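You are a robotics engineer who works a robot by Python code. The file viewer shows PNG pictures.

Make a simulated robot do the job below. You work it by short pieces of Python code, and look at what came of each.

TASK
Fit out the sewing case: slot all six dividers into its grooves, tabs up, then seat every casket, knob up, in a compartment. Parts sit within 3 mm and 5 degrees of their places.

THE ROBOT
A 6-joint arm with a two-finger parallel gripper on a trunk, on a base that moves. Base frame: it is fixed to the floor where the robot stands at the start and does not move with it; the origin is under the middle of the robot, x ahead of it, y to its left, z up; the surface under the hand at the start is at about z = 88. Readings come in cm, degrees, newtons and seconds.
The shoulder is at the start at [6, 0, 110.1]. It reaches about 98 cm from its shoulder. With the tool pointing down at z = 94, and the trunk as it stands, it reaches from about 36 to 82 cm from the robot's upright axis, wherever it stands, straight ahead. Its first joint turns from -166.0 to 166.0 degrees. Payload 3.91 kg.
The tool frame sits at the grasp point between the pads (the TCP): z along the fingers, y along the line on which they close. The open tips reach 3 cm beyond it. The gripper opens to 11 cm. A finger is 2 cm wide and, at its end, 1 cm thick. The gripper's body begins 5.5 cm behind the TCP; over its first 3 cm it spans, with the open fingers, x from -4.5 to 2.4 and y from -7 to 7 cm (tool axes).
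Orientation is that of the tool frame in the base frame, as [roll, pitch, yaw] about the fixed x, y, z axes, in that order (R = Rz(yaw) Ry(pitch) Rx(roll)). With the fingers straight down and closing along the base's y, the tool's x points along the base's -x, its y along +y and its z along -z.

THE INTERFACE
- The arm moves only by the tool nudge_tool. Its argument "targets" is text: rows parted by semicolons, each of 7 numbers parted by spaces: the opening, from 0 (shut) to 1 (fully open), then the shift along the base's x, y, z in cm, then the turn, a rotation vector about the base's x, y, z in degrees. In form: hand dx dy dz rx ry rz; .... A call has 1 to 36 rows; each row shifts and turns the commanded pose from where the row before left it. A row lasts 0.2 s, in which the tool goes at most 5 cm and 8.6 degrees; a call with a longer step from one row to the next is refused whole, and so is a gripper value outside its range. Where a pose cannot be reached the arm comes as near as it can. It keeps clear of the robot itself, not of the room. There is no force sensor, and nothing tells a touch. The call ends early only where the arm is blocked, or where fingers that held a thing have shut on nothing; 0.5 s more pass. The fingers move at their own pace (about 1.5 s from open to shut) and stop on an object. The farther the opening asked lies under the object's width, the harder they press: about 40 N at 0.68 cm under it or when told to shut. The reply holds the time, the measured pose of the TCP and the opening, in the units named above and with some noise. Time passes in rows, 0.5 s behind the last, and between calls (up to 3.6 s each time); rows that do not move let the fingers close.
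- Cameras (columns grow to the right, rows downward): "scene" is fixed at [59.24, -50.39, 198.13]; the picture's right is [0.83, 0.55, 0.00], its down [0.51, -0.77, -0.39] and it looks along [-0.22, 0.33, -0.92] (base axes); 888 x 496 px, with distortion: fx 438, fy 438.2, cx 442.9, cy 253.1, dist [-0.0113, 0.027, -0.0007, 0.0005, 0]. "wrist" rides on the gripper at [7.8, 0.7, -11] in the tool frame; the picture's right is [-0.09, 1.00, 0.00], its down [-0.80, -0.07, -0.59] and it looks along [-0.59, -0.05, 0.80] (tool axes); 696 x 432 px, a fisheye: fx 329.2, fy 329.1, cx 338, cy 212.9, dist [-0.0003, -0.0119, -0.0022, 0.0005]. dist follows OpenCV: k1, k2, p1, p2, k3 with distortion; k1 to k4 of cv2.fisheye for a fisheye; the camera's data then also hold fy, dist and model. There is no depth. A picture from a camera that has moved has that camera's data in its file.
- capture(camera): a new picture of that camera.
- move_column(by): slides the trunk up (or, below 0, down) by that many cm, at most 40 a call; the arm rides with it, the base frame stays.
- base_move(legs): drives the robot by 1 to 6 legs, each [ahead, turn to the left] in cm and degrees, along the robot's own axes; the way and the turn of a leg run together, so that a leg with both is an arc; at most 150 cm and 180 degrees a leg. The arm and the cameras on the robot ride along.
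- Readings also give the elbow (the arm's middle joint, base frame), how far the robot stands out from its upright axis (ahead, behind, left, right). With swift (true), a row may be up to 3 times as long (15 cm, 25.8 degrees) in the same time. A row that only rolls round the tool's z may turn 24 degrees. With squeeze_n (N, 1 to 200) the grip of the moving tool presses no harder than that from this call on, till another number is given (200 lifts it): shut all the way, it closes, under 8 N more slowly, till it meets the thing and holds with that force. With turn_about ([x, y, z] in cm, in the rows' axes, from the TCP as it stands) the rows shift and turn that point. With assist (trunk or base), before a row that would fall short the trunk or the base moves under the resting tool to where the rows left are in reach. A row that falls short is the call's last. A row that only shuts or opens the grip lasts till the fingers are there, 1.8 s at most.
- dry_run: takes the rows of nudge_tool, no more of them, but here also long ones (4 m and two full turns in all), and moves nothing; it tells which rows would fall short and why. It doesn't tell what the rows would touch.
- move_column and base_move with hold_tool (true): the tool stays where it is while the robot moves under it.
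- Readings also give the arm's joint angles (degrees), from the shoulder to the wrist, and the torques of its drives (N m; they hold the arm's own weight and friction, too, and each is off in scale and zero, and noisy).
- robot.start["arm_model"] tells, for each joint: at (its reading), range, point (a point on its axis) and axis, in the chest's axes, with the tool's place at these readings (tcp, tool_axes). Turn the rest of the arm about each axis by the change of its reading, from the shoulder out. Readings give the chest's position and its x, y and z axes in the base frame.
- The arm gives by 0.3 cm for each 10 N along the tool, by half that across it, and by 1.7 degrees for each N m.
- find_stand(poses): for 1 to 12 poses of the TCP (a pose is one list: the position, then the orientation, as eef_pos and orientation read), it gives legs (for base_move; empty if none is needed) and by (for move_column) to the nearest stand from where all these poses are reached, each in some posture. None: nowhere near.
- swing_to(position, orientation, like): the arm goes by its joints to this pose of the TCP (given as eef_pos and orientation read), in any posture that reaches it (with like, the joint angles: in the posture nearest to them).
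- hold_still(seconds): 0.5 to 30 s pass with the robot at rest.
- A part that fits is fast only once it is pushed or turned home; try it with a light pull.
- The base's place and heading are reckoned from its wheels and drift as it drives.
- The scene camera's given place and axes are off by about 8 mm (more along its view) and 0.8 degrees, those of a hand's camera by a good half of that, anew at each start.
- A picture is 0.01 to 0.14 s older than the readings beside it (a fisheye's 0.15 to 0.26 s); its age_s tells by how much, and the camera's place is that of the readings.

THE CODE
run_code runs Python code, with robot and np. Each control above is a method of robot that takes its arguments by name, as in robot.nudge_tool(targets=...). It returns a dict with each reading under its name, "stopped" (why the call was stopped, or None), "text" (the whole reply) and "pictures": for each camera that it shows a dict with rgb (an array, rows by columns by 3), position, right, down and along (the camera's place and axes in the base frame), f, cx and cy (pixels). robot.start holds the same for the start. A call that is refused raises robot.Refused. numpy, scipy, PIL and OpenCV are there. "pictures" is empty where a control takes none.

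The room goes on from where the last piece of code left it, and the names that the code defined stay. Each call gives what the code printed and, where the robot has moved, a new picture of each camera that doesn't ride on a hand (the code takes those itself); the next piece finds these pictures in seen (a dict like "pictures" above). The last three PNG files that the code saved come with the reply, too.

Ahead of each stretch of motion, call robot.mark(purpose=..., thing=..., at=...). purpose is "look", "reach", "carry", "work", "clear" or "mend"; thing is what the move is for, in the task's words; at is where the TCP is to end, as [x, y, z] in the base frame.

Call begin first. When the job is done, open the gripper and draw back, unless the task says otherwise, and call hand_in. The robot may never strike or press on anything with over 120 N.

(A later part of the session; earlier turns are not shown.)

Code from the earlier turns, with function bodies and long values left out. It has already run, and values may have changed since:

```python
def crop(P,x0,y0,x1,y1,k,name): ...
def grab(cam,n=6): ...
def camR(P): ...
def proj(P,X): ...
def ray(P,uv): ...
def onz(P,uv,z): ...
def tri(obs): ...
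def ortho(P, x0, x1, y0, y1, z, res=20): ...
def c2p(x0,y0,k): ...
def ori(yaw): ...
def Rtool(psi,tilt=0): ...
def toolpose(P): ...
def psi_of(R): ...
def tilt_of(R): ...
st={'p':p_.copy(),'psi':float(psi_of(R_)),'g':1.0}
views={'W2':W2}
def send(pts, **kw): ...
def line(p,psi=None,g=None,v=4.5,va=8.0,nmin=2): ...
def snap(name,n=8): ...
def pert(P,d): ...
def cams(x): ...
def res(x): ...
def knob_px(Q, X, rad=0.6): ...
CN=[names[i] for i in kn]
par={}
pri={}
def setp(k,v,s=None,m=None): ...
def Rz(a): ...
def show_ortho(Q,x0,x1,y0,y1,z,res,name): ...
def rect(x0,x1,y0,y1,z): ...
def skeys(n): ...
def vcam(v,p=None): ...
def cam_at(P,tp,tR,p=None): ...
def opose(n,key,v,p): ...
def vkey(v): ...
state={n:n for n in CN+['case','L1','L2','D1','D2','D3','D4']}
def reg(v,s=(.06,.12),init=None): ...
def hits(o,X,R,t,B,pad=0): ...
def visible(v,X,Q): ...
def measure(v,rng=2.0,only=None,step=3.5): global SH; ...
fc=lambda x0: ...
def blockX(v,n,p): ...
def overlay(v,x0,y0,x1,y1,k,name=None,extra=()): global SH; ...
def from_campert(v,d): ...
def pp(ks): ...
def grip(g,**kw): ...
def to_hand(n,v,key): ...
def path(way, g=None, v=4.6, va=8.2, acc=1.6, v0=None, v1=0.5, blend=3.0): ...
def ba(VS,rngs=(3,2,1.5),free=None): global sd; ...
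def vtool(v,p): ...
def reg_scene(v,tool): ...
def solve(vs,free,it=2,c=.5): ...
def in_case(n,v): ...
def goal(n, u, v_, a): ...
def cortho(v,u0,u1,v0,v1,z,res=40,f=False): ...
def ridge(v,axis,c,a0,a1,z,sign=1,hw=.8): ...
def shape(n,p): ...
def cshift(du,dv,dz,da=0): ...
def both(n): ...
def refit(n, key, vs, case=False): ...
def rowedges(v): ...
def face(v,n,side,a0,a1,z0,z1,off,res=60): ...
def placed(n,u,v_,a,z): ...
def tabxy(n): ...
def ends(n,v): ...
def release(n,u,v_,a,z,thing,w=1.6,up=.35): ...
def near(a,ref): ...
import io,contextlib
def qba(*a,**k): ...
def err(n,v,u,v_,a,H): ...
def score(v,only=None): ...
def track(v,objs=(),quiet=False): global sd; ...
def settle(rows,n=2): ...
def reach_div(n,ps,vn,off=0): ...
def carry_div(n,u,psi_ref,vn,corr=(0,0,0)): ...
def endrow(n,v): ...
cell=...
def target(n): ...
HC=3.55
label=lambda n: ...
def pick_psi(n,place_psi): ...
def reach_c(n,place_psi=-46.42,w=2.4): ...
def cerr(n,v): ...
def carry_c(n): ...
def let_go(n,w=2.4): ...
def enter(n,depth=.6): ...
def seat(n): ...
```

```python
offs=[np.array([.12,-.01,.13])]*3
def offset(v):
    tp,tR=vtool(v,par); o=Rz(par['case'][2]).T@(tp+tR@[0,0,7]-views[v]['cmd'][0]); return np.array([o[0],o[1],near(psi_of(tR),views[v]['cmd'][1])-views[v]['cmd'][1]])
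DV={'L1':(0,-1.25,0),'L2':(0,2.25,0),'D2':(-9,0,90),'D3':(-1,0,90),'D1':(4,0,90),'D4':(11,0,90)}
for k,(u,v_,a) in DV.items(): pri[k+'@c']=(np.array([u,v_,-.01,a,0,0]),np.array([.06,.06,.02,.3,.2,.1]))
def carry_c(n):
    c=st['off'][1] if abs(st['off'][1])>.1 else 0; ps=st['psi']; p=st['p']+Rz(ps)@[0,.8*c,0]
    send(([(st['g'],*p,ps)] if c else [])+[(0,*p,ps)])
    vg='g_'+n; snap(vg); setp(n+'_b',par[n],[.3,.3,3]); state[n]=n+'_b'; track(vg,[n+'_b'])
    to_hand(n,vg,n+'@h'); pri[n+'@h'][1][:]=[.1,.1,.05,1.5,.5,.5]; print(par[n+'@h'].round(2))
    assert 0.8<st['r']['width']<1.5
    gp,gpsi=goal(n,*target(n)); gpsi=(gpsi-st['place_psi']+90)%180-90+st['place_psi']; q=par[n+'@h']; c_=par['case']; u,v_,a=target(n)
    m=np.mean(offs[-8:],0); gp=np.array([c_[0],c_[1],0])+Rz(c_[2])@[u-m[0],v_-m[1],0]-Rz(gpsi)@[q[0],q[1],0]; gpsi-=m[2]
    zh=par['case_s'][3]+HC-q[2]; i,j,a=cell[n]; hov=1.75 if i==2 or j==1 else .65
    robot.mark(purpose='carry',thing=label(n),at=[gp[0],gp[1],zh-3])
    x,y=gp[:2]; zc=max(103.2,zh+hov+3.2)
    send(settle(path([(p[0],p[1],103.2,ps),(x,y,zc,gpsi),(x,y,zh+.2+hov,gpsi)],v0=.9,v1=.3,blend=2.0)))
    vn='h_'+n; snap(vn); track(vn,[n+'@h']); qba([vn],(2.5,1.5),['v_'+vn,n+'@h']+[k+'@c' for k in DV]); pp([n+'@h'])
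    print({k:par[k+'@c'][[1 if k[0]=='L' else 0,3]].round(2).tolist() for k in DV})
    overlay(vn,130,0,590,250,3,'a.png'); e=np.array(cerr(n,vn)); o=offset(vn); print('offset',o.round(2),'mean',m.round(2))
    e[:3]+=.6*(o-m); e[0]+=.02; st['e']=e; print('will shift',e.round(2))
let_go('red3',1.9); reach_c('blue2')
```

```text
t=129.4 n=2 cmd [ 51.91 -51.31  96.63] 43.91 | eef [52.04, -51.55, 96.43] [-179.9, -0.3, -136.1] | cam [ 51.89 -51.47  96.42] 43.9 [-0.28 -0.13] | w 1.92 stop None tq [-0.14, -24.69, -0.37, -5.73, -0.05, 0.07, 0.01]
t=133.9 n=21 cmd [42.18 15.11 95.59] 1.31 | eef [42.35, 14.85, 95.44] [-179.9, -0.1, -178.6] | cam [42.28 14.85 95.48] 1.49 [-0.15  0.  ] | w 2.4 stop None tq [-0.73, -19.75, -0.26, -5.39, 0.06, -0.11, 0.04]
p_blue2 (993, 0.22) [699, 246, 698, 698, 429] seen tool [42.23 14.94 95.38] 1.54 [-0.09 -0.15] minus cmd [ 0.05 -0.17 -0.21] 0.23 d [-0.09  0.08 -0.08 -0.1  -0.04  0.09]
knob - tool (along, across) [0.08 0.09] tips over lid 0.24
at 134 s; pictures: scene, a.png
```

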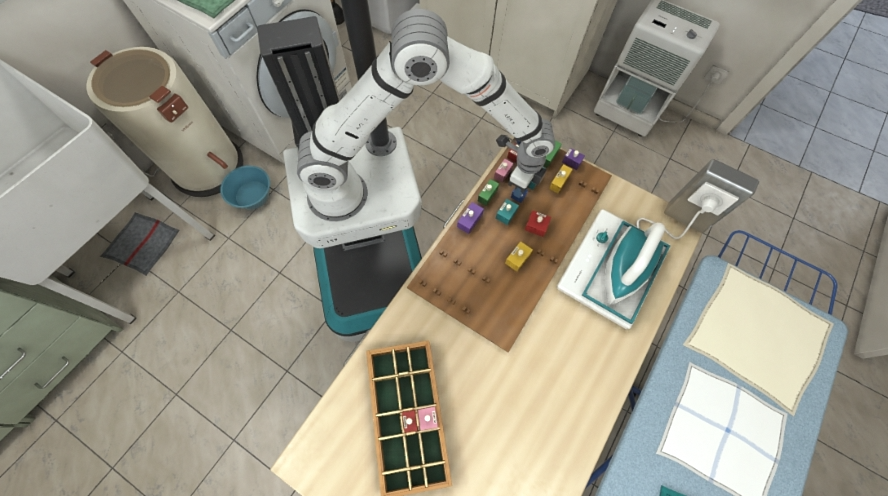

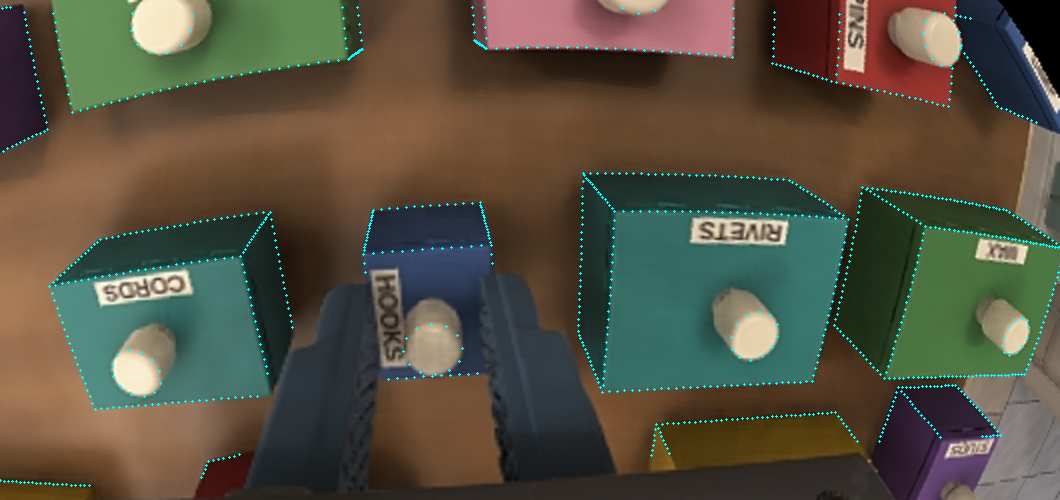

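```python
carry_c('blue2')
```

```text
t=134.7 n=1 cmd [42.18 15.11 95.59] 1.31 | eef [42.35, 14.87, 95.44] [-179.9, 0.0, -178.6] | cam [42.27 14.88 95.48] 1.49 [-0.13  0.  ] | w 1.12 stop None tq [0.09, -20.77, -0.39, -4.66, 0.01, -0.02, -0.02]
g_blue2 (996, 0.23) [690, 278, 689, 689, 444] seen tool [42.23 14.96 95.37] 1.52 [-0.03 -0.13] minus cmd [ 0.05 -0.15 -0.21] 0.2 d [-0.08  0.09 -0.09 -0.08 -0.03  0.07]
[ 0.08  0.02 -3.47 -0.1   0.13 -0.03]
t=139.6 n=24 cmd [ 59.88 -59.7  101.31] -46.44 | eef [60.14, -59.74, 101.23] [-179.8, -0.1, 133.7] | cam [ 60.1  -59.74 101.21] -46.36 [-0.23  0.02] | w 1.12 stop None tq [-0.28, -30.63, -0.37, -7.31, 0.01, 0.02, -0.01]
h_blue2 (554, 0.17) [439, 280, 439, 280, 439] seen tool [ 59.98 -59.83 101.1 ] -46.51 [-0.29 -0.15] minus cmd [ 0.1  -0.12 -0.21] -0.07 d [-0.14 -0.08 -0.12 -0.13  0.07 -0.18]
blue2@h [ 0.05  0.01 -3.41 -0.15  0.18 -0.17] [0.02 0.01 0.03 0.47 0.31 0.22]
{'L1': [-1.26, -0.04], 'L2': [2.24, -0.05], 'D2': [-9.0, 90.0], 'D3': [-1.0, 90.0], 'D1': [4.0, 90.0], 'D4': [11.05, 90.04]}
blue2 to go du,dv,da, bottom z: [-0.02  0.04  0.19  1.77] lid [13.04  0.45  5.32] lean [-0.1  0. ]
offset [ 0.17 -0.06 -0.02] mean [ 0.12 -0.01  0.13]
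will shift [0.03 0.01 0.1  1.77]
at 140 s; pictures: scene, a.png
```

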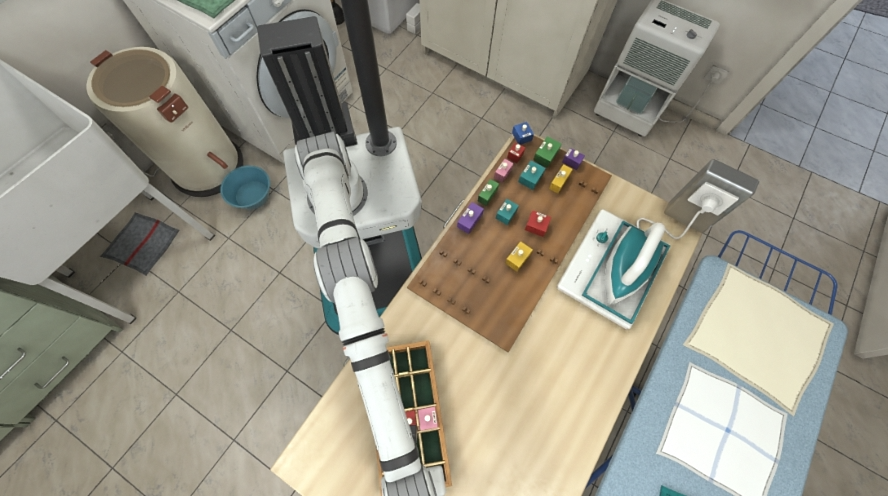

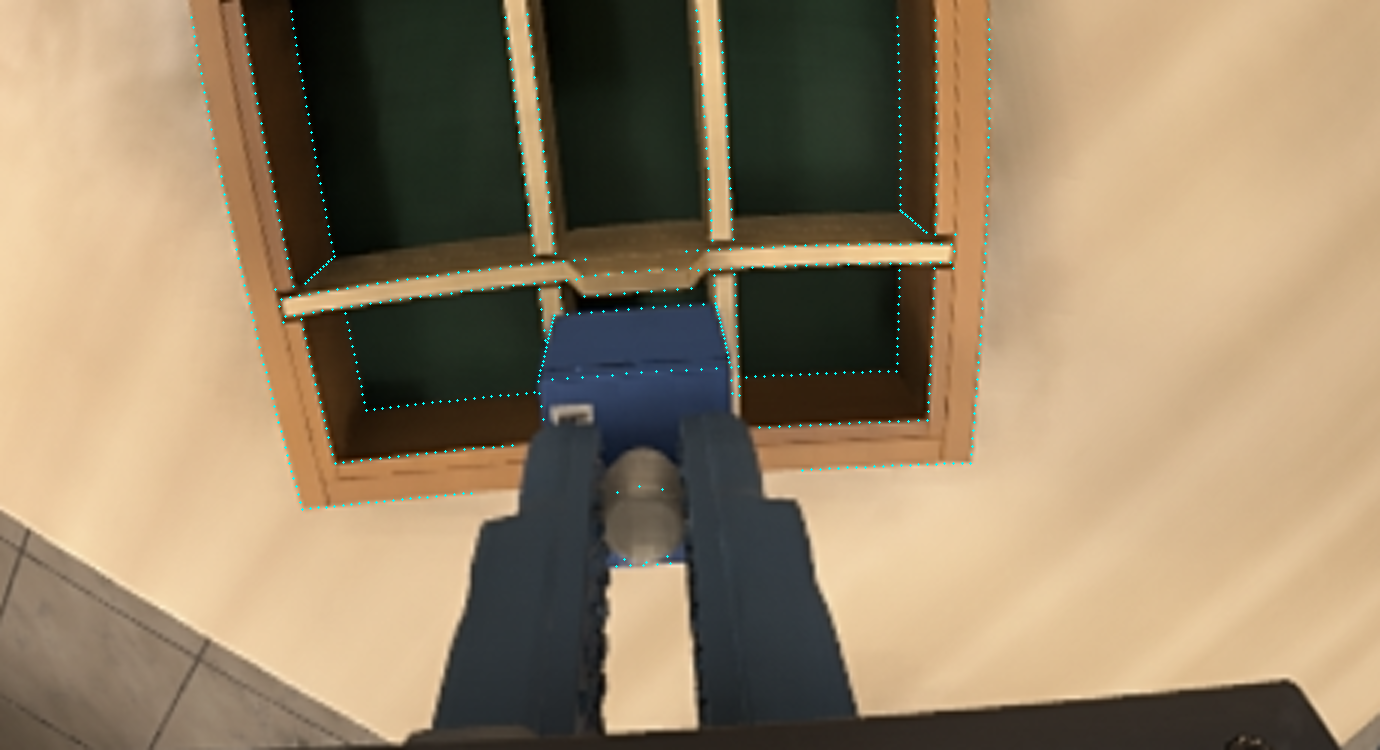

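```python
def insert(n):
    enter(n); s=st['slip']; q=st['dtq']
    ok=np.abs(s[:3]).max()<.1 and abs(s[5])<2 and q[1]<4 and abs(q[3])<2.2 and st['e'][3]<-.3
    if not ok: print('CHECK'); return False
    if abs(q[4])<.2 and abs(q[5])<.25: offs.append(offset('e_'+n))
    print('offset',offset('e_'+n).round(2))
    seat(n); return st['lid'][2]<.78 and st['dtq'][1]>1
print(insert('blue2'))
```

```text
t=141.4 n=8 cmd [ 59.88 -59.7   98.93] -46.34 | eef [60.2, -59.77, 98.62] [-179.8, -0.2, 133.7] | cam [ 60.06 -59.81  98.54] -46.42 [-0.19  0.02] | w 1.12 stop None tq [0.01, -30.31, -0.4, -7.88, 0.02, -0.04, -0.04]
e_blue2 (580, 0.16) [462, 280, 463, 285, 462] seen tool [ 60.06 -59.8   98.71] -46.45 [-0.24 -0.04] minus cmd [ 0.18 -0.1  -0.22] -0.12 d [-0.07 -0.01  0.13 -0.06  0.01 -0.1 ]
slip [-0.02  0.    0.04 -0.26 -0.09 -0.1 ] dtq [ 0.29  0.32 -0.03 -0.57  0.01 -0.06 -0.03] fit 26
blue2 to go du,dv,da, bottom z: [-0.02 -0.06  0.45 -0.55] lid [13.03  0.56  3.  ] lean [-0.1  0.1]
offset [ 0.18  0.03 -0.12]
t=142.8 n=6 cmd [ 59.83 -59.71  96.33] -46.34 | eef [60.01, -59.92, 96.37] [-180.0, 0.0, 133.7] | cam [ 59.93 -59.84  96.34] -46.26 [0.08 0.02] | w 1.12 stop None tq [1.82, -26.93, -0.37, -6.08, -0.67, 0.13, 0.08]
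s_blue2 (627, 0.22) [481, 153, 481, 236, 344] seen tool [ 59.88 -59.86  96.33] -46.33 [-0.12 -0.07] minus cmd [ 0.05 -0.14 -0.  ] 0.01 d [-0.09  0.03 -0.03 -0.08  0.16 -0.05]
lid at [12.96  0.39  0.62] dtq [ 2.1   3.7   0.    1.23 -0.68  0.11  0.09]
True
at 143 s; pictures: scene, b.png, c.png
```

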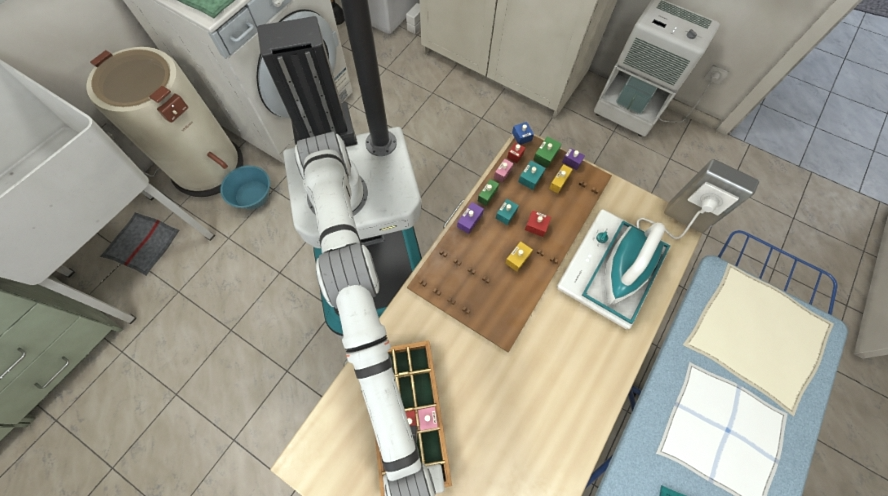

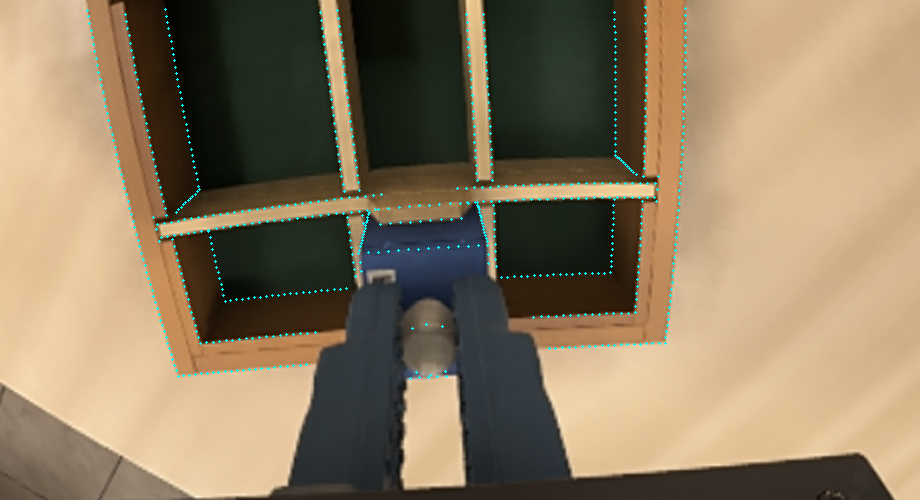

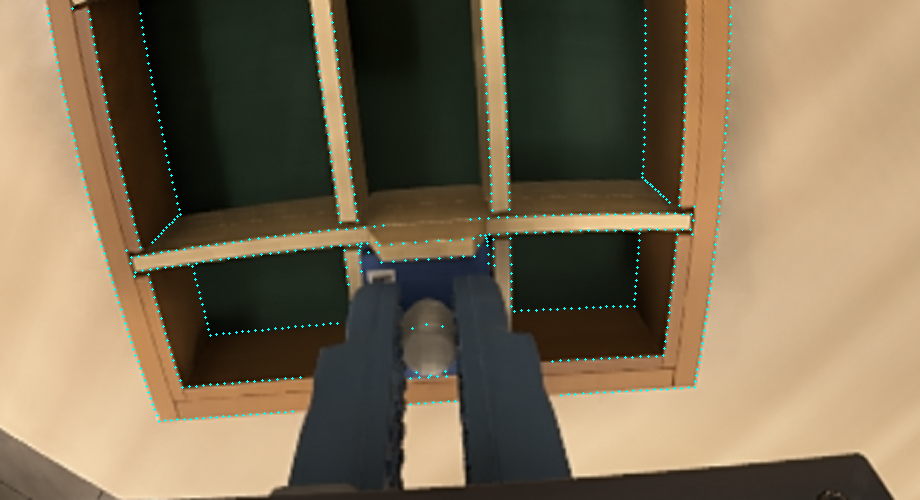

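```python
def fetch(prev,n,pp_=-46.42):
    let_go(prev); reach_c(n,pp_); overlay('p_'+n,130,0,660,250,2,'d.png')
    if np.abs(st['off'][:2]).max()>.33 or st['r']['stopped']: print('CHECK'); return
    carry_c(n)
fetch('blue2','green1')
```

```text
t=143.5 n=2 cmd [ 59.83 -59.71  96.53] -46.34 | eef [59.83, -59.86, 96.46] [-180.0, 0.0, 133.7] | cam [ 59.73 -59.93  96.52] -46.24 [-0.03  0.04] | w 2.46 stop None tq [-0.57, -30.56, -0.35, -7.6, -0.06, 0.1, 0.04]
t=148.0 n=22 cmd [34.7  10.46 95.59] -88.72 | eef [35.01, 10.38, 95.31] [-179.9, 0.0, 91.2] | cam [34.89 10.3  95.47] -88.73 [-0.12  0.15] | w 2.46 stop None tq [0.2, -17.58, -0.36, -4.2, 0.04, 0.02, -0.05]
p_green1 (400, 0.22) [283, 284, 184, 155, 282] seen tool [34.96 10.32 95.62] -88.71 [-0.02 -0.08] minus cmd [ 0.27 -0.14  0.04] 0.0 d [ 0.01 -0.02  0.23 -0.15 -0.09  0.05]
knob - tool (along, across) [-0.06 -0.14] tips over lid 0.49
t=148.9 n=2 cmd [34.58 10.46 95.59] -88.72 | eef [34.69, 10.23, 95.34] [-179.9, -0.1, 91.2] | cam [34.76 10.24 95.41] -88.74 [-0.14  0.27] | w 1.1 stop None tq [-0.1, -16.51, -0.36, -4.76, -0.01, 0.01, 0.02]
g_green1 (371, 0.2) [269, 267, 235, 269, 259] seen tool [34.75 10.22 95.35] -88.66 [-0.04  0.03] minus cmd [ 0.17 -0.23 -0.24] 0.06 d [ 0.02 -0.01 -0.03 -0.15 -0.08  0.11]
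[  -0.13    0.01   -3.44 -179.97    0.04   -0.03]
t=153.6 n=23 cmd [ 56.21 -55.88 101.28] -46.51 | eef [56.31, -55.97, 101.27] [179.9, -0.3, 133.3] | cam [ 56.44 -55.99 101.2 ] -46.64 [-0.19  0.23] | w 1.1 stop None tq [-0.37, -28.28, -0.39, -7.02, 0.01, -0.06, 0.04]
h_green1 (699, 0.3) [464, 411, 421, 320, 464] seen tool [ 56.34 -55.99 101.26] -46.76 [0.   0.09] minus cmd [ 0.13 -0.11 -0.02] -0.25 d [-0.03 -0.01  0.03 -0.17 -0.17 -0.09]
green1@h [  -0.17    0.01   -3.44 -180.03    0.05   -0.35] [0.01 0.02 0.02 0.38 0.34 0.2 ]
{'L1': [-1.27, -0.11], 'L2': [2.26, -0.06], 'D2': [-9.0, 90.0], 'D3': [-1.0, 90.0], 'D1': [4.05, 90.0], 'D4': [11.01, 89.89]}
green1 to go du,dv,da, bottom z: [-0.04 -0.03  0.34  1.92] lid [7.56 0.52 5.47] lean [-0.2 -0.1]
offset [ 0.2   0.03 -0.22] mean [0.13 0.   0.07]
will shift [ 0.02 -0.01  0.17  1.92]
at 154 s; pictures: scene, d.png, a.png
```

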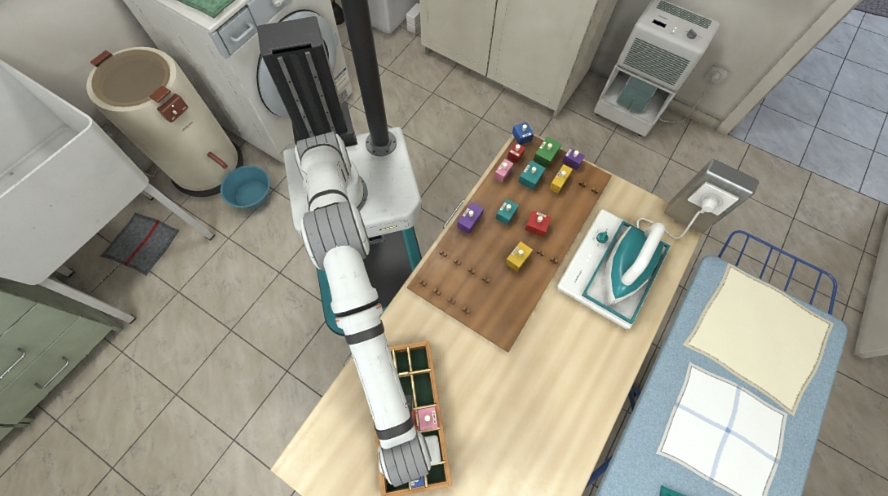

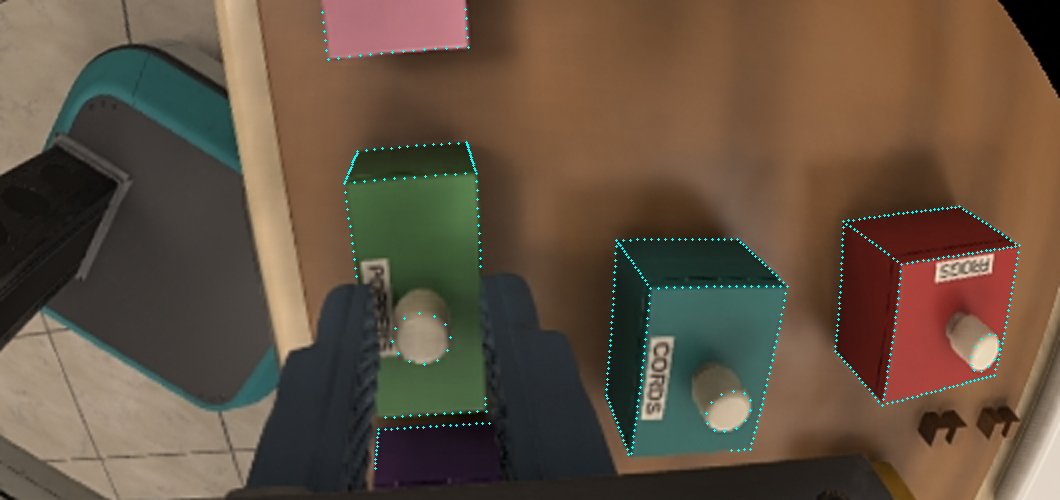

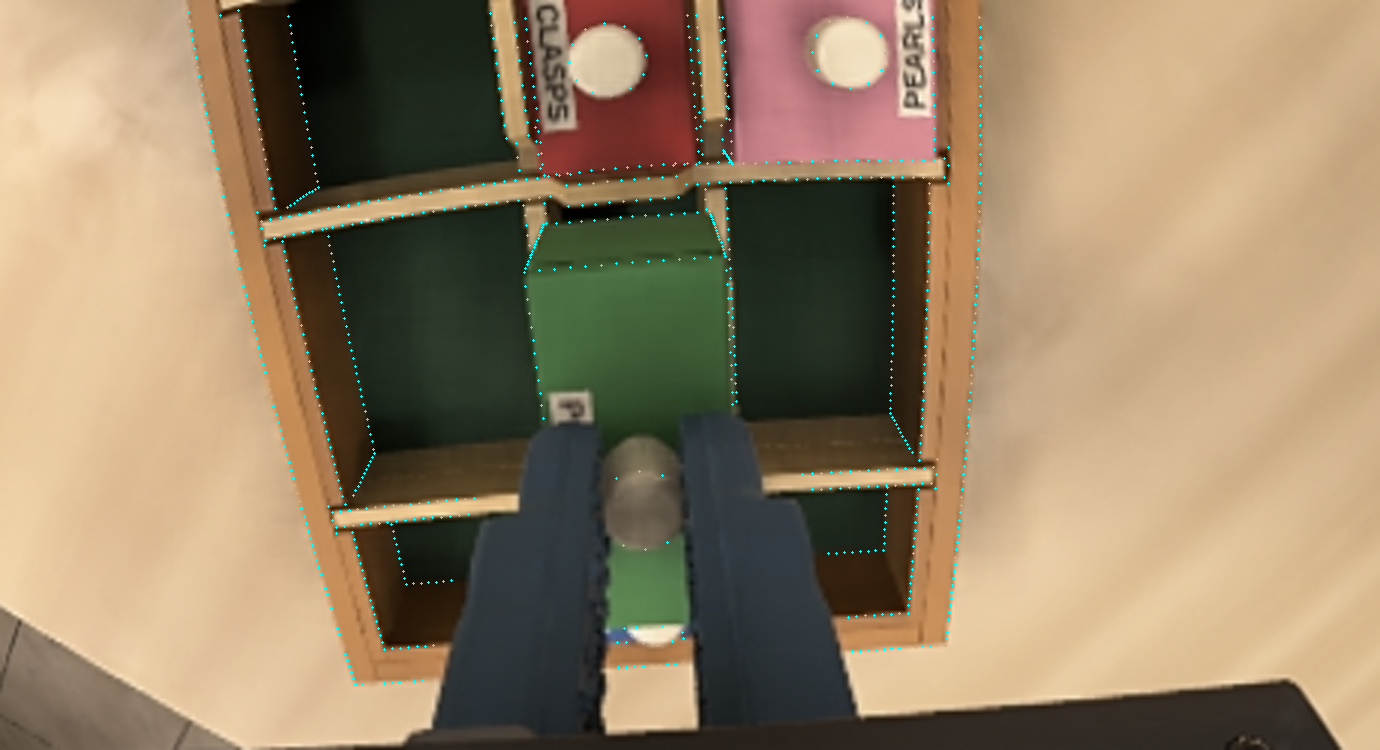

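```python
_qba=qba
def qba(vs,rngs,free=None):
    if free and 'L1@c' in free: free=free+[k for n,k in state.items() if n in CN and '@c' in k]
    _qba(vs,rngs,free)
qba(['h_green1'],(2,1.5),['v_h_green1','green1@h']+[k+'@c' for k in DV]); cerr('green1','h_green1'); pp(['red3@c','pink2@c'])
print(insert('green1'))
```

```text
green1 to go du,dv,da, bottom z: [-0.05 -0.03  0.24  1.91] lid [7.57 0.51 5.46] lean [-0.3 -0.1]
red3@c [ 1.57  0.49  0.31 -1.28  0.32 -0.59] [0.02 0.01 0.13 0.5  0.59 0.72]
pink2@c [ 1.57  4.43  0.86  0.33 -1.88  1.12] [0.02 0.02 0.07 0.5  0.5  0.52]
t=155.5 n=9 cmd [ 56.2  -55.88  98.75] -46.34 | eef [56.29, -56.06, 98.73] [179.8, -0.3, 133.3] | cam [ 56.09 -56.01  98.73] -46.63 [-0.05  0.34] | w 1.1 stop None tq [0.07, -28.26, -0.34, -6.85, -0.04, -0.05, 0.01]
e_green1 (704, 0.26) [487, 485, 265, 417, 380] seen tool [ 56.24 -56.03  98.78] -46.7 [-0.26  0.33] minus cmd [ 0.05 -0.15  0.03] -0.36 d [ 0.05  0.01  0.06 -0.01  0.2  -0.04]
slip [-0.01 -0.03  0.09 -0.61 -0.    0.56] dtq [ 0.44  0.02  0.05  0.17 -0.05  0.01 -0.03] fit 37
green1 to go du,dv,da, bottom z: [ 0.13  0.09  0.85 -0.44] lid [7.44 0.39 3.11] lean [ 0.5 -0.1]
offset [ 0.09 -0.06 -0.36]
t=157.1 n=7 cmd [ 56.29 -55.87  96.05] -46.34 | eef [56.26, -55.84, 96.3] [-180.0, -0.3, 133.3] | cam [ 56.21 -56.08  96.29] -46.65 [-0.14  0.14] | w 1.1 stop None tq [-0.75, -20.81, -0.4, -4.88, 0.31, -1.11, -0.04]
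s_green1 (752, 0.28) [525, 324, 294, 221, 504] seen tool [ 56.27 -56.01  96.32] -46.75 [-0.42  0.23] minus cmd [-0.02 -0.13  0.28] -0.4 d [ 0.03 -0.05  0.03  0.05  0.25 -0.07]
lid at [7.44 0.4  0.65] dtq [-0.38  7.47 -0.01  2.14  0.3  -1.05 -0.08]
True
at 157 s; pictures: scene, b.png, c.png
```

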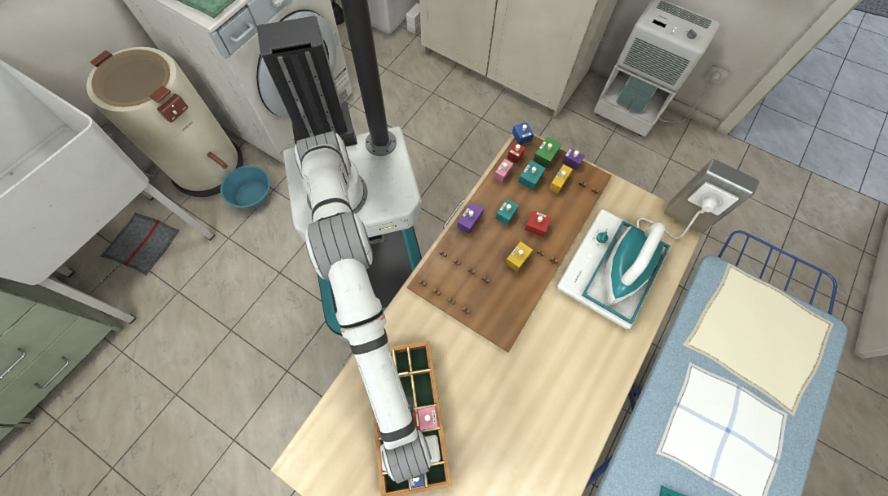

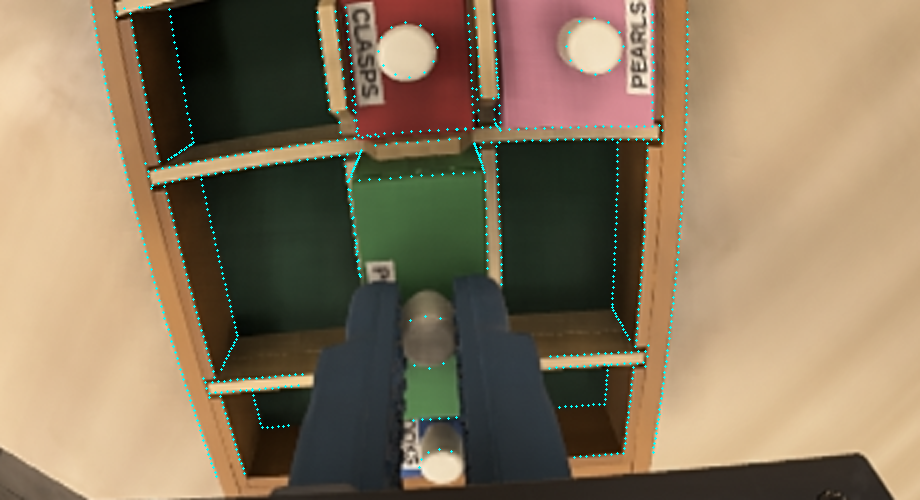

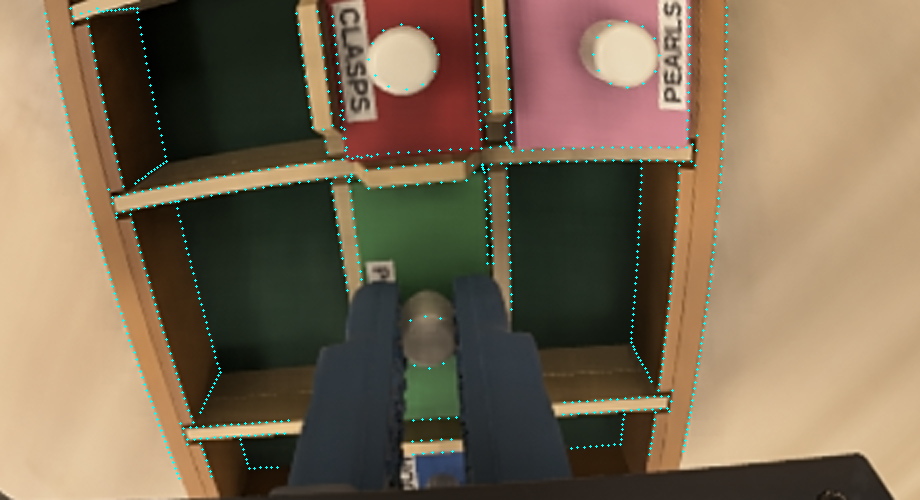

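```python
def placed(n,u,v_,a,z):
    k=n+'@c'; setp(k,[u,v_,z,a,0,0],[.1,.1,.03,1.5,.2,.2]); state[n]=k
for n in('pink2','red3','blue2'):
    q=par[n+'@c']; placed(n,q[0],q[1],q[3],.6)
def seat(n):
    u,v_,a=target(n); R,t=in_case(n,'e_'+n); du=np.clip(.5*(u-t[0]),-.08,.08)-.01; dv=np.clip(.5*(v_-t[1]),-.08,.08)
    zt=(st['r']['eef_pos'][2]+views['e_'+n]['tp'][2]+vtool('e_'+n,par)[0][2])/3; D=zt-(vtool('g_'+n,par)[0][2]+.98)+.22
    k=int(np.ceil((D-.75)/.65)); ds=[.35]+list(.35+(D-.75)*np.arange(1,k+1)/k)+[D-.12,D]
    send([(0,*cshift(du,dv,-d)) for d in ds])
    vn='s_'+n; snap(vn); track(vn); R,t=in_case(n,vn); st['lid']=t; st['dtq']=np.array(st['r']['joint torques'])-st['tq0']; print('lid at',t.round(2),'dtq',st['dtq'].round(2)); overlay(vn,130,0,590,250,2,'c.png')
fetch('green1','yellow2')
```

```text
t=157.8 n=2 cmd [ 56.29 -55.87  96.25] -46.34 | eef [56.51, -56.02, 96.44] [-180.0, -0.2, 133.3] | cam [ 56.37 -56.12  96.41] -46.69 [-0.21  0.14] | w 2.39 stop None tq [-0.57, -23.43, -0.39, -5.13, 0.17, -0.2, -0.02]
t=162.7 n=24 cmd [49.55 26.24 95.59] -88.55 | eef [49.73, 26.12, 95.63] [-179.6, -0.2, 91.4] | cam [49.7  25.99 95.63] -88.53 [-0.15  0.13] | w 2.43 stop None tq [-0.11, -26.95, -0.31, -6.2, 0.12, -0.12, -0.05]
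p_yellow2 (609, 0.26) [420, 210, 421, 421, 420] seen tool [49.68 26.05 95.78] -88.51 [-0.4   0.16] minus cmd [ 0.13 -0.19  0.19] 0.03 d [-0.04 -0.01  0.15  0.    0.12  0.05]
knob - tool (along, across) [-0.11  0.01] tips over lid 0.64
t=163.5 n=1 cmd [49.55 26.24 95.59] -88.55 | eef [49.74, 26.02, 95.71] [-179.7, -0.2, 91.4] | cam [49.62 25.96 95.52] -88.52 [-0.16  0.29] | w 1.12 stop None tq [-0.47, -25.3, -0.35, -6.09, 0.21, -0.06, -0.04]
g_yellow2 (621, 0.22) [428, 394, 428, 427, 239] seen tool [49.64 26.05 95.63] -88.5 [-0.35  0.27] minus cmd [ 0.1  -0.19  0.04] 0.05 d [-0.04  0.06  0.02  0.02  0.12  0.06]
[ -0.1    0.01  -3.73 179.23   0.34  -0.27]
t=168.4 n=24 cmd [ 47.58 -46.78 101.57] -45.63 | eef [47.61, -46.88, 101.7] [179.9, -0.1, 134.0] | cam [ 47.6  -46.78 101.67] -45.89 [-0.02  0.18] | w 1.12 stop None tq [-0.32, -22.55, -0.36, -6.51, 0.0, 0.09, 0.04]
h_yellow2 (648, 0.21) [471, 464, 471, 467, 471] seen tool [ 47.58 -46.86 101.6 ] -46.1 [0.02 0.13] minus cmd [ 0.01 -0.08  0.03] -0.47 d [-0.02 -0.03 -0.09 -0.03 -0.03 -0.16]
yellow2@h [ -0.12   0.01  -3.71 179.86   0.49  -0.29] [0.01 0.01 0.02 0.27 0.37 0.15]
{'L1': [-1.28, 0.06], 'L2': [2.22, -0.31], 'D2': [-8.98, 90.17], 'D3': [-0.99, 90.04], 'D1': [3.96, 89.89], 'D4': [11.0, 90.0]}
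yellow2 to go du,dv,da, bottom z: [ 0.07 -0.03 -0.26  2.  ] lid [-5.07  0.46  5.55] lean [-0.2 -0.6]
offset [ 0.07 -0.03 -0.38] mean [ 0.13 -0.01 -0.02]
will shift [ 0.06 -0.04 -0.48  2.  ]
at 168 s; pictures: scene, d.png, a.png
```

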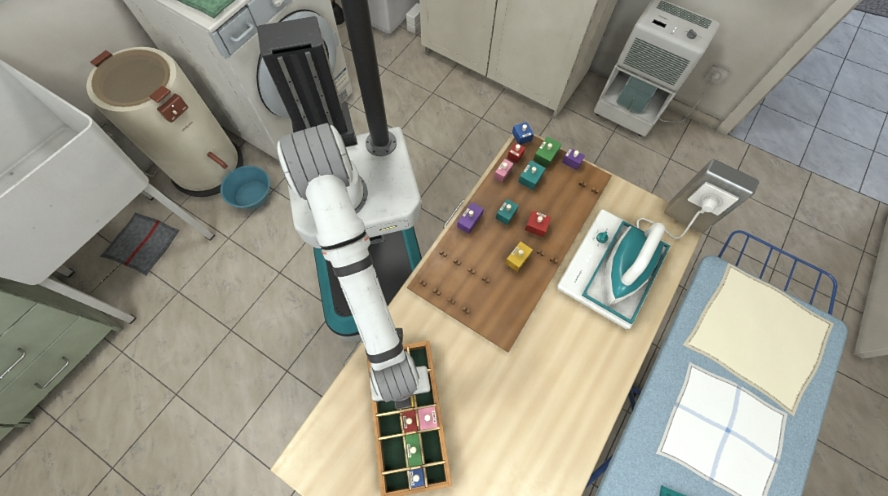

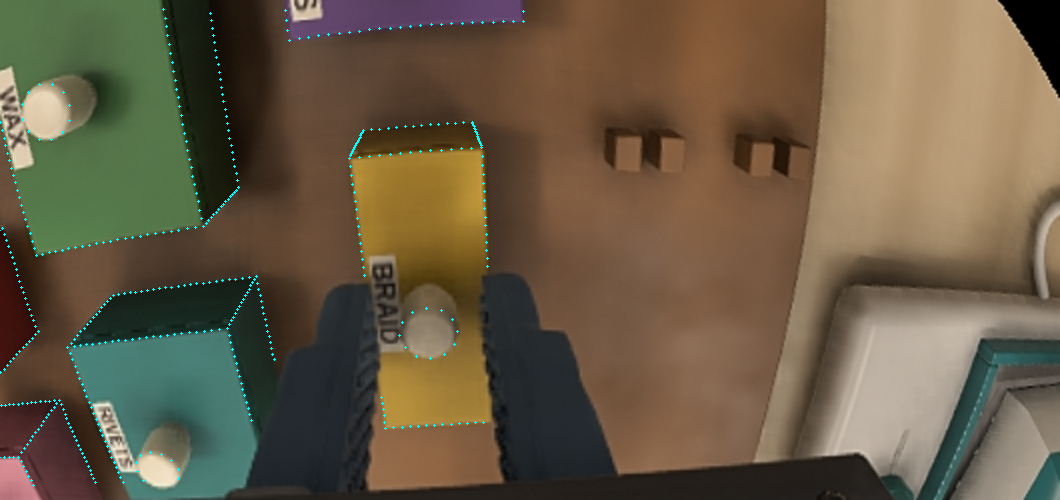

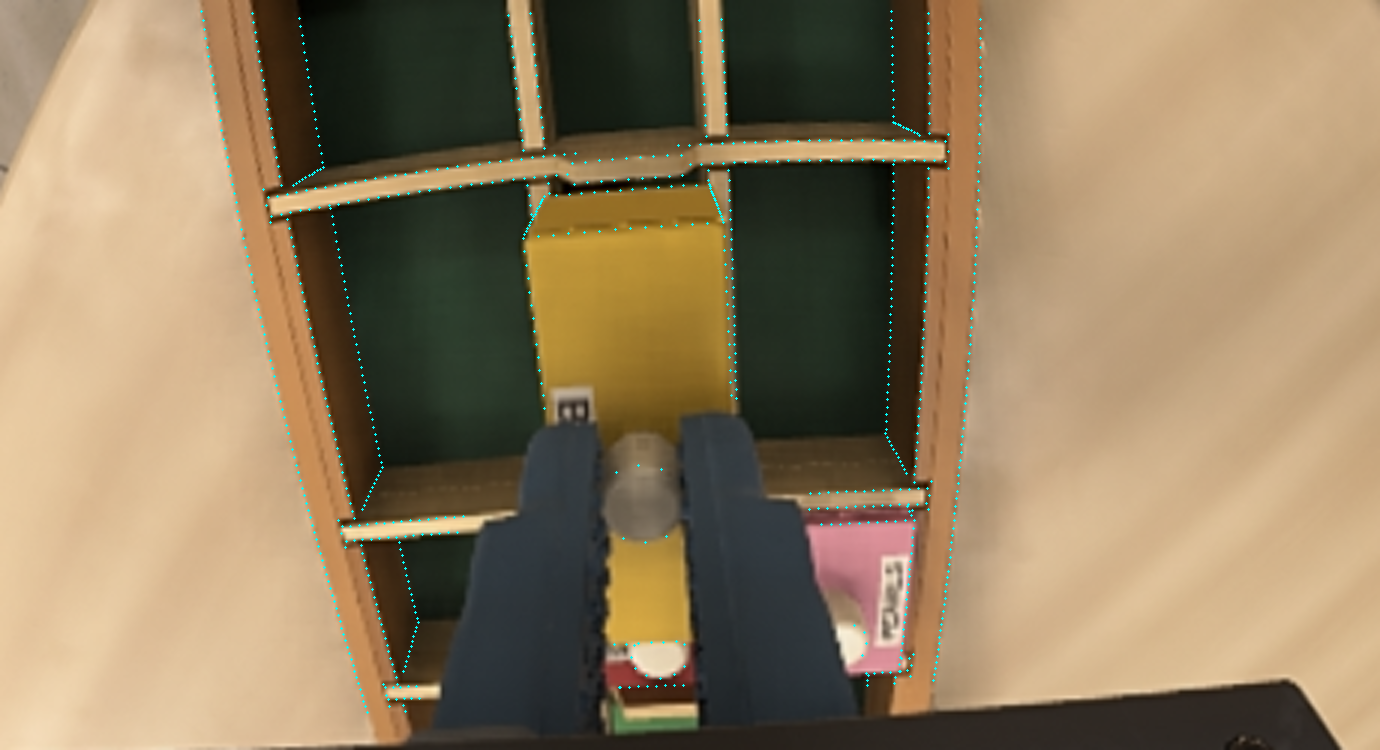

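```python
def target(n):
    i,j,a=cell[n]; u0=[-12,-5,1.5,7.5,13][i]; v0=[-4,.5,4.5][j]
    U=[-15.0]+[par[k+'@c'][0]-v0*np.radians(par[k+'@c'][3]-90) for k in('D2','D3','D1','D4')]+[15.0]
    V=[-6.74]+[par[k+'@c'][1]+u0*np.radians(par[k+'@c'][3]) for k in('L1','L2')]+[6.74]
    return (U[i]+U[i+1])/2,(V[j]+V[j+1])/2,a
st['e']=np.array([.09,-.01,-.26,2.0])
print(insert('yellow2'))
```

```text
t=170.4 n=9 cmd [ 47.61 -46.83  98.97] -45.89 | eef [47.75, -47.01, 98.8] [179.9, -0.1, 134.0] | cam [ 47.65 -47.08  98.81] -45.9 [0.05 0.18] | w 1.12 stop None tq [-0.02, -22.78, -0.39, -5.9, 0.07, -0.09, -0.03]
e_yellow2 (669, 0.18) [524, 450, 524, 524, 453] seen tool [ 47.61 -47.03  98.81] -46.04 [0.01 0.16] minus cmd [ 0.   -0.19 -0.16] -0.14 d [-0.09  0.02  0.   -0.    0.02 -0.08]
slip [ 0.   -0.03  0.02  0.26 -0.07  0.11] dtq [ 0.3  -0.23 -0.03  0.61  0.07 -0.18 -0.07] fit 46
yellow2 to go du,dv,da, bottom z: [-0.05  0.11 -0.49 -0.77] lid [-4.95  0.34  2.78] lean [-0.1 -0.5]
offset [ 0.13 -0.12 -0.14]
t=171.8 n=6 cmd [ 47.64 -46.76  96.55] -45.89 | eef [47.72, -46.93, 96.67] [179.9, -0.2, 134.0] | cam [ 47.69 -46.86  96.77] -45.96 [0.03 0.23] | w 1.12 stop None tq [0.87, -20.71, -0.32, -5.29, -0.18, -0.13, -0.06]
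s_yellow2 (693, 0.17) [547, 193, 547, 416, 411] seen tool [ 47.61 -46.88  96.61] -46.04 [-0.05  0.17] minus cmd [-0.03 -0.11  0.06] -0.15 d [-0.1   0.02 -0.11 -0.05  0.03 -0.06]
lid at [-5.06  0.44  0.58] dtq [ 1.19  1.84  0.04  1.22 -0.18 -0.22 -0.1 ]
True
at 172 s; pictures: scene, b.png, c.png
```

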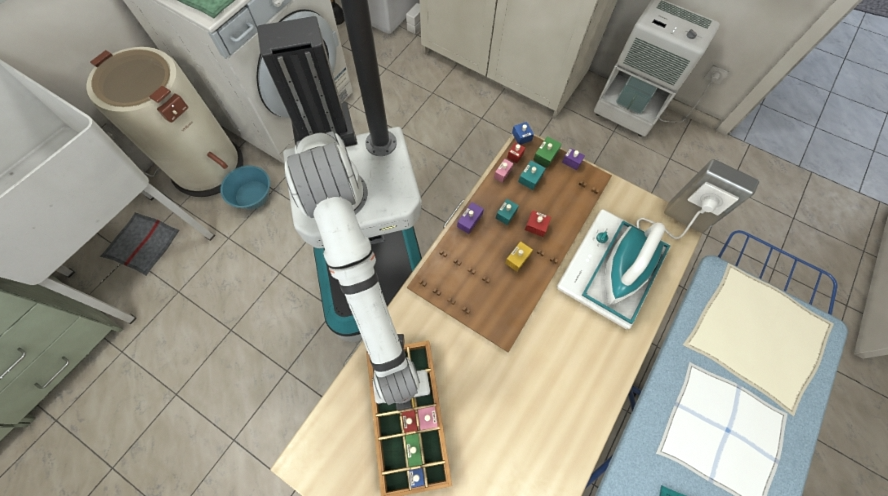

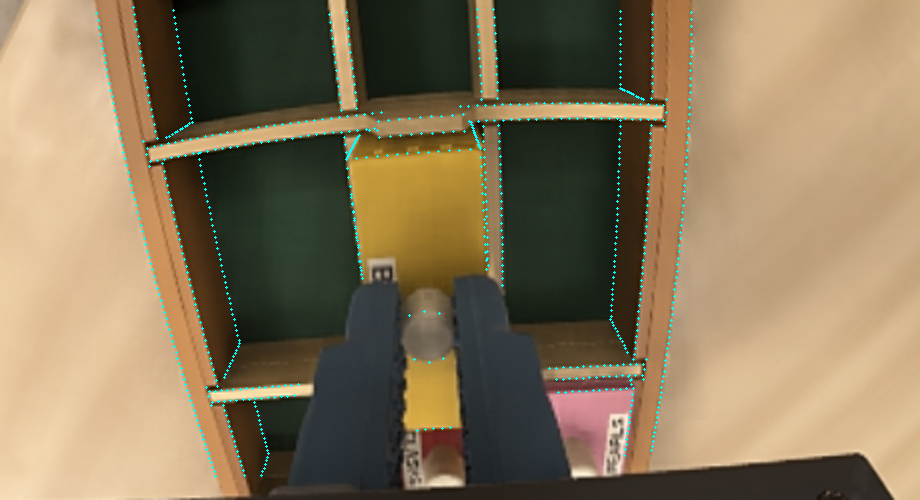

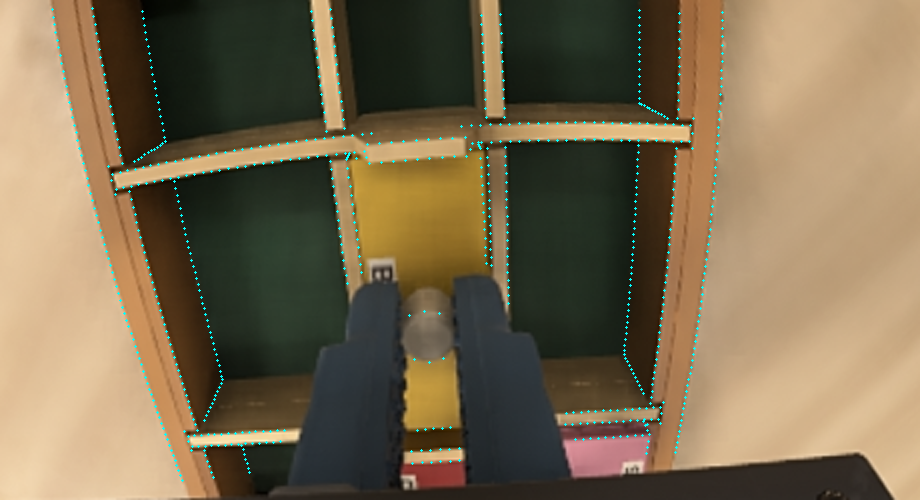

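```python
_insert=insert
def insert(n):
    with contextlib.redirect_stdout(io.StringIO()): e=np.array(cerr(n,'h_'+n))
    o=offset('h_'+n); m=np.mean(offs[-8:],0); e[:2]+=.5*(o-m)[:2]; e[0]+=.03; e[2]*=.8; st['e']=e; print('shift',e.round(2))
    return _insert(n)
fetch('yellow2','pink1')
```

```text
t=172.5 n=2 cmd [ 47.64 -46.76  96.75] -45.89 | eef [47.58, -46.99, 96.69] [179.9, -0.2, 134.0] | cam [ 47.56 -47.    96.72] -46.03 [-0.04  0.22] | w 2.41 stop None tq [-0.19, -23.06, -0.31, -5.77, -0.07, -0.01, 0.06]
t=176.8 n=21 cmd [34.5  19.18 95.59] -88.76 | eef [34.54, 19.19, 95.35] [-180.0, -0.1, 91.3] | cam [34.51 19.09 95.42] -88.59 [ 0.02 -0.02] | w 2.41 stop None tq [-0.87, -17.23, -0.25, -3.34, 0.12, -0.05, 0.04]
p_pink1 (346, 0.22) [238, 234, 114, 230, 174] seen tool [34.55 19.17 95.37] -88.64 [-0.05 -0.15] minus cmd [ 0.05 -0.01 -0.22] 0.13 d [ 0.03  0.03 -0.01 -0.19  0.06  0.01]
knob - tool (along, across) [0.06 0.07] tips over lid 0.23
t=177.6 n=1 cmd [34.5  19.18 95.59] -88.76 | eef [34.53, 19.22, 95.36] [179.9, -0.1, 91.2] | cam [34.49 19.12 95.44] -88.62 [0.09 0.02] | w 1.09 stop None tq [-0.1, -17.04, -0.32, -3.7, -0.1, 0.08, 0.05]
g_pink1 (328, 0.17) [241, 241, 119, 223, 170] seen tool [34.52 19.21 95.34] -88.73 [ 0.15 -0.08] minus cmd [ 0.02  0.03 -0.24] 0.03 d [ 0.01  0.04 -0.05 -0.13 -0.06 -0.02]
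[   0.07    0.01   -3.44 -179.66   -0.15    0.08]
t=182.0 n=21 cmd [ 42.66 -41.57 101.28] -46.72 | eef [42.87, -41.84, 101.05] [-179.7, -0.4, 133.0] | cam [ 42.69 -41.77 101.22] -46.92 [-0.43  0.1 ] | w 1.09 stop None tq [-0.41, -18.56, -0.33, -6.13, 0.0, 0.08, 0.03]
h_pink1 (459, 0.21) [342, 245, 342, 340, 259] seen tool [ 42.62 -41.76 101.12] -47.05 [-0.44  0.07] minus cmd [-0.03 -0.18 -0.16] -0.33 d [-0.16  0.05 -0.02 -0.03 -0.02 -0.09]
pink1@h [   0.01    0.01   -3.4  -179.7    -0.32   -0.53] [0.01 0.01 0.03 0.39 0.36 0.2 ]
{'L1': [-1.26, 0.07], 'L2': [2.27, -0.04], 'D2': [-9.02, 90.13], 'D3': [-1.0, 90.0], 'D1': [4.0, 90.0], 'D4': [11.0, 90.0]}
pink1 to go du,dv,da, bottom z: [0.07 0.18 0.33 1.82] lid [-12.08   0.36   5.37] lean [-0.1  0.6]
offset [ 0.06 -0.18 -0.33] mean [ 0.13 -0.03 -0.04]
will shift [0.05 0.09 0.15 1.82]
at 182 s; pictures: scene, d.png, a.png
```

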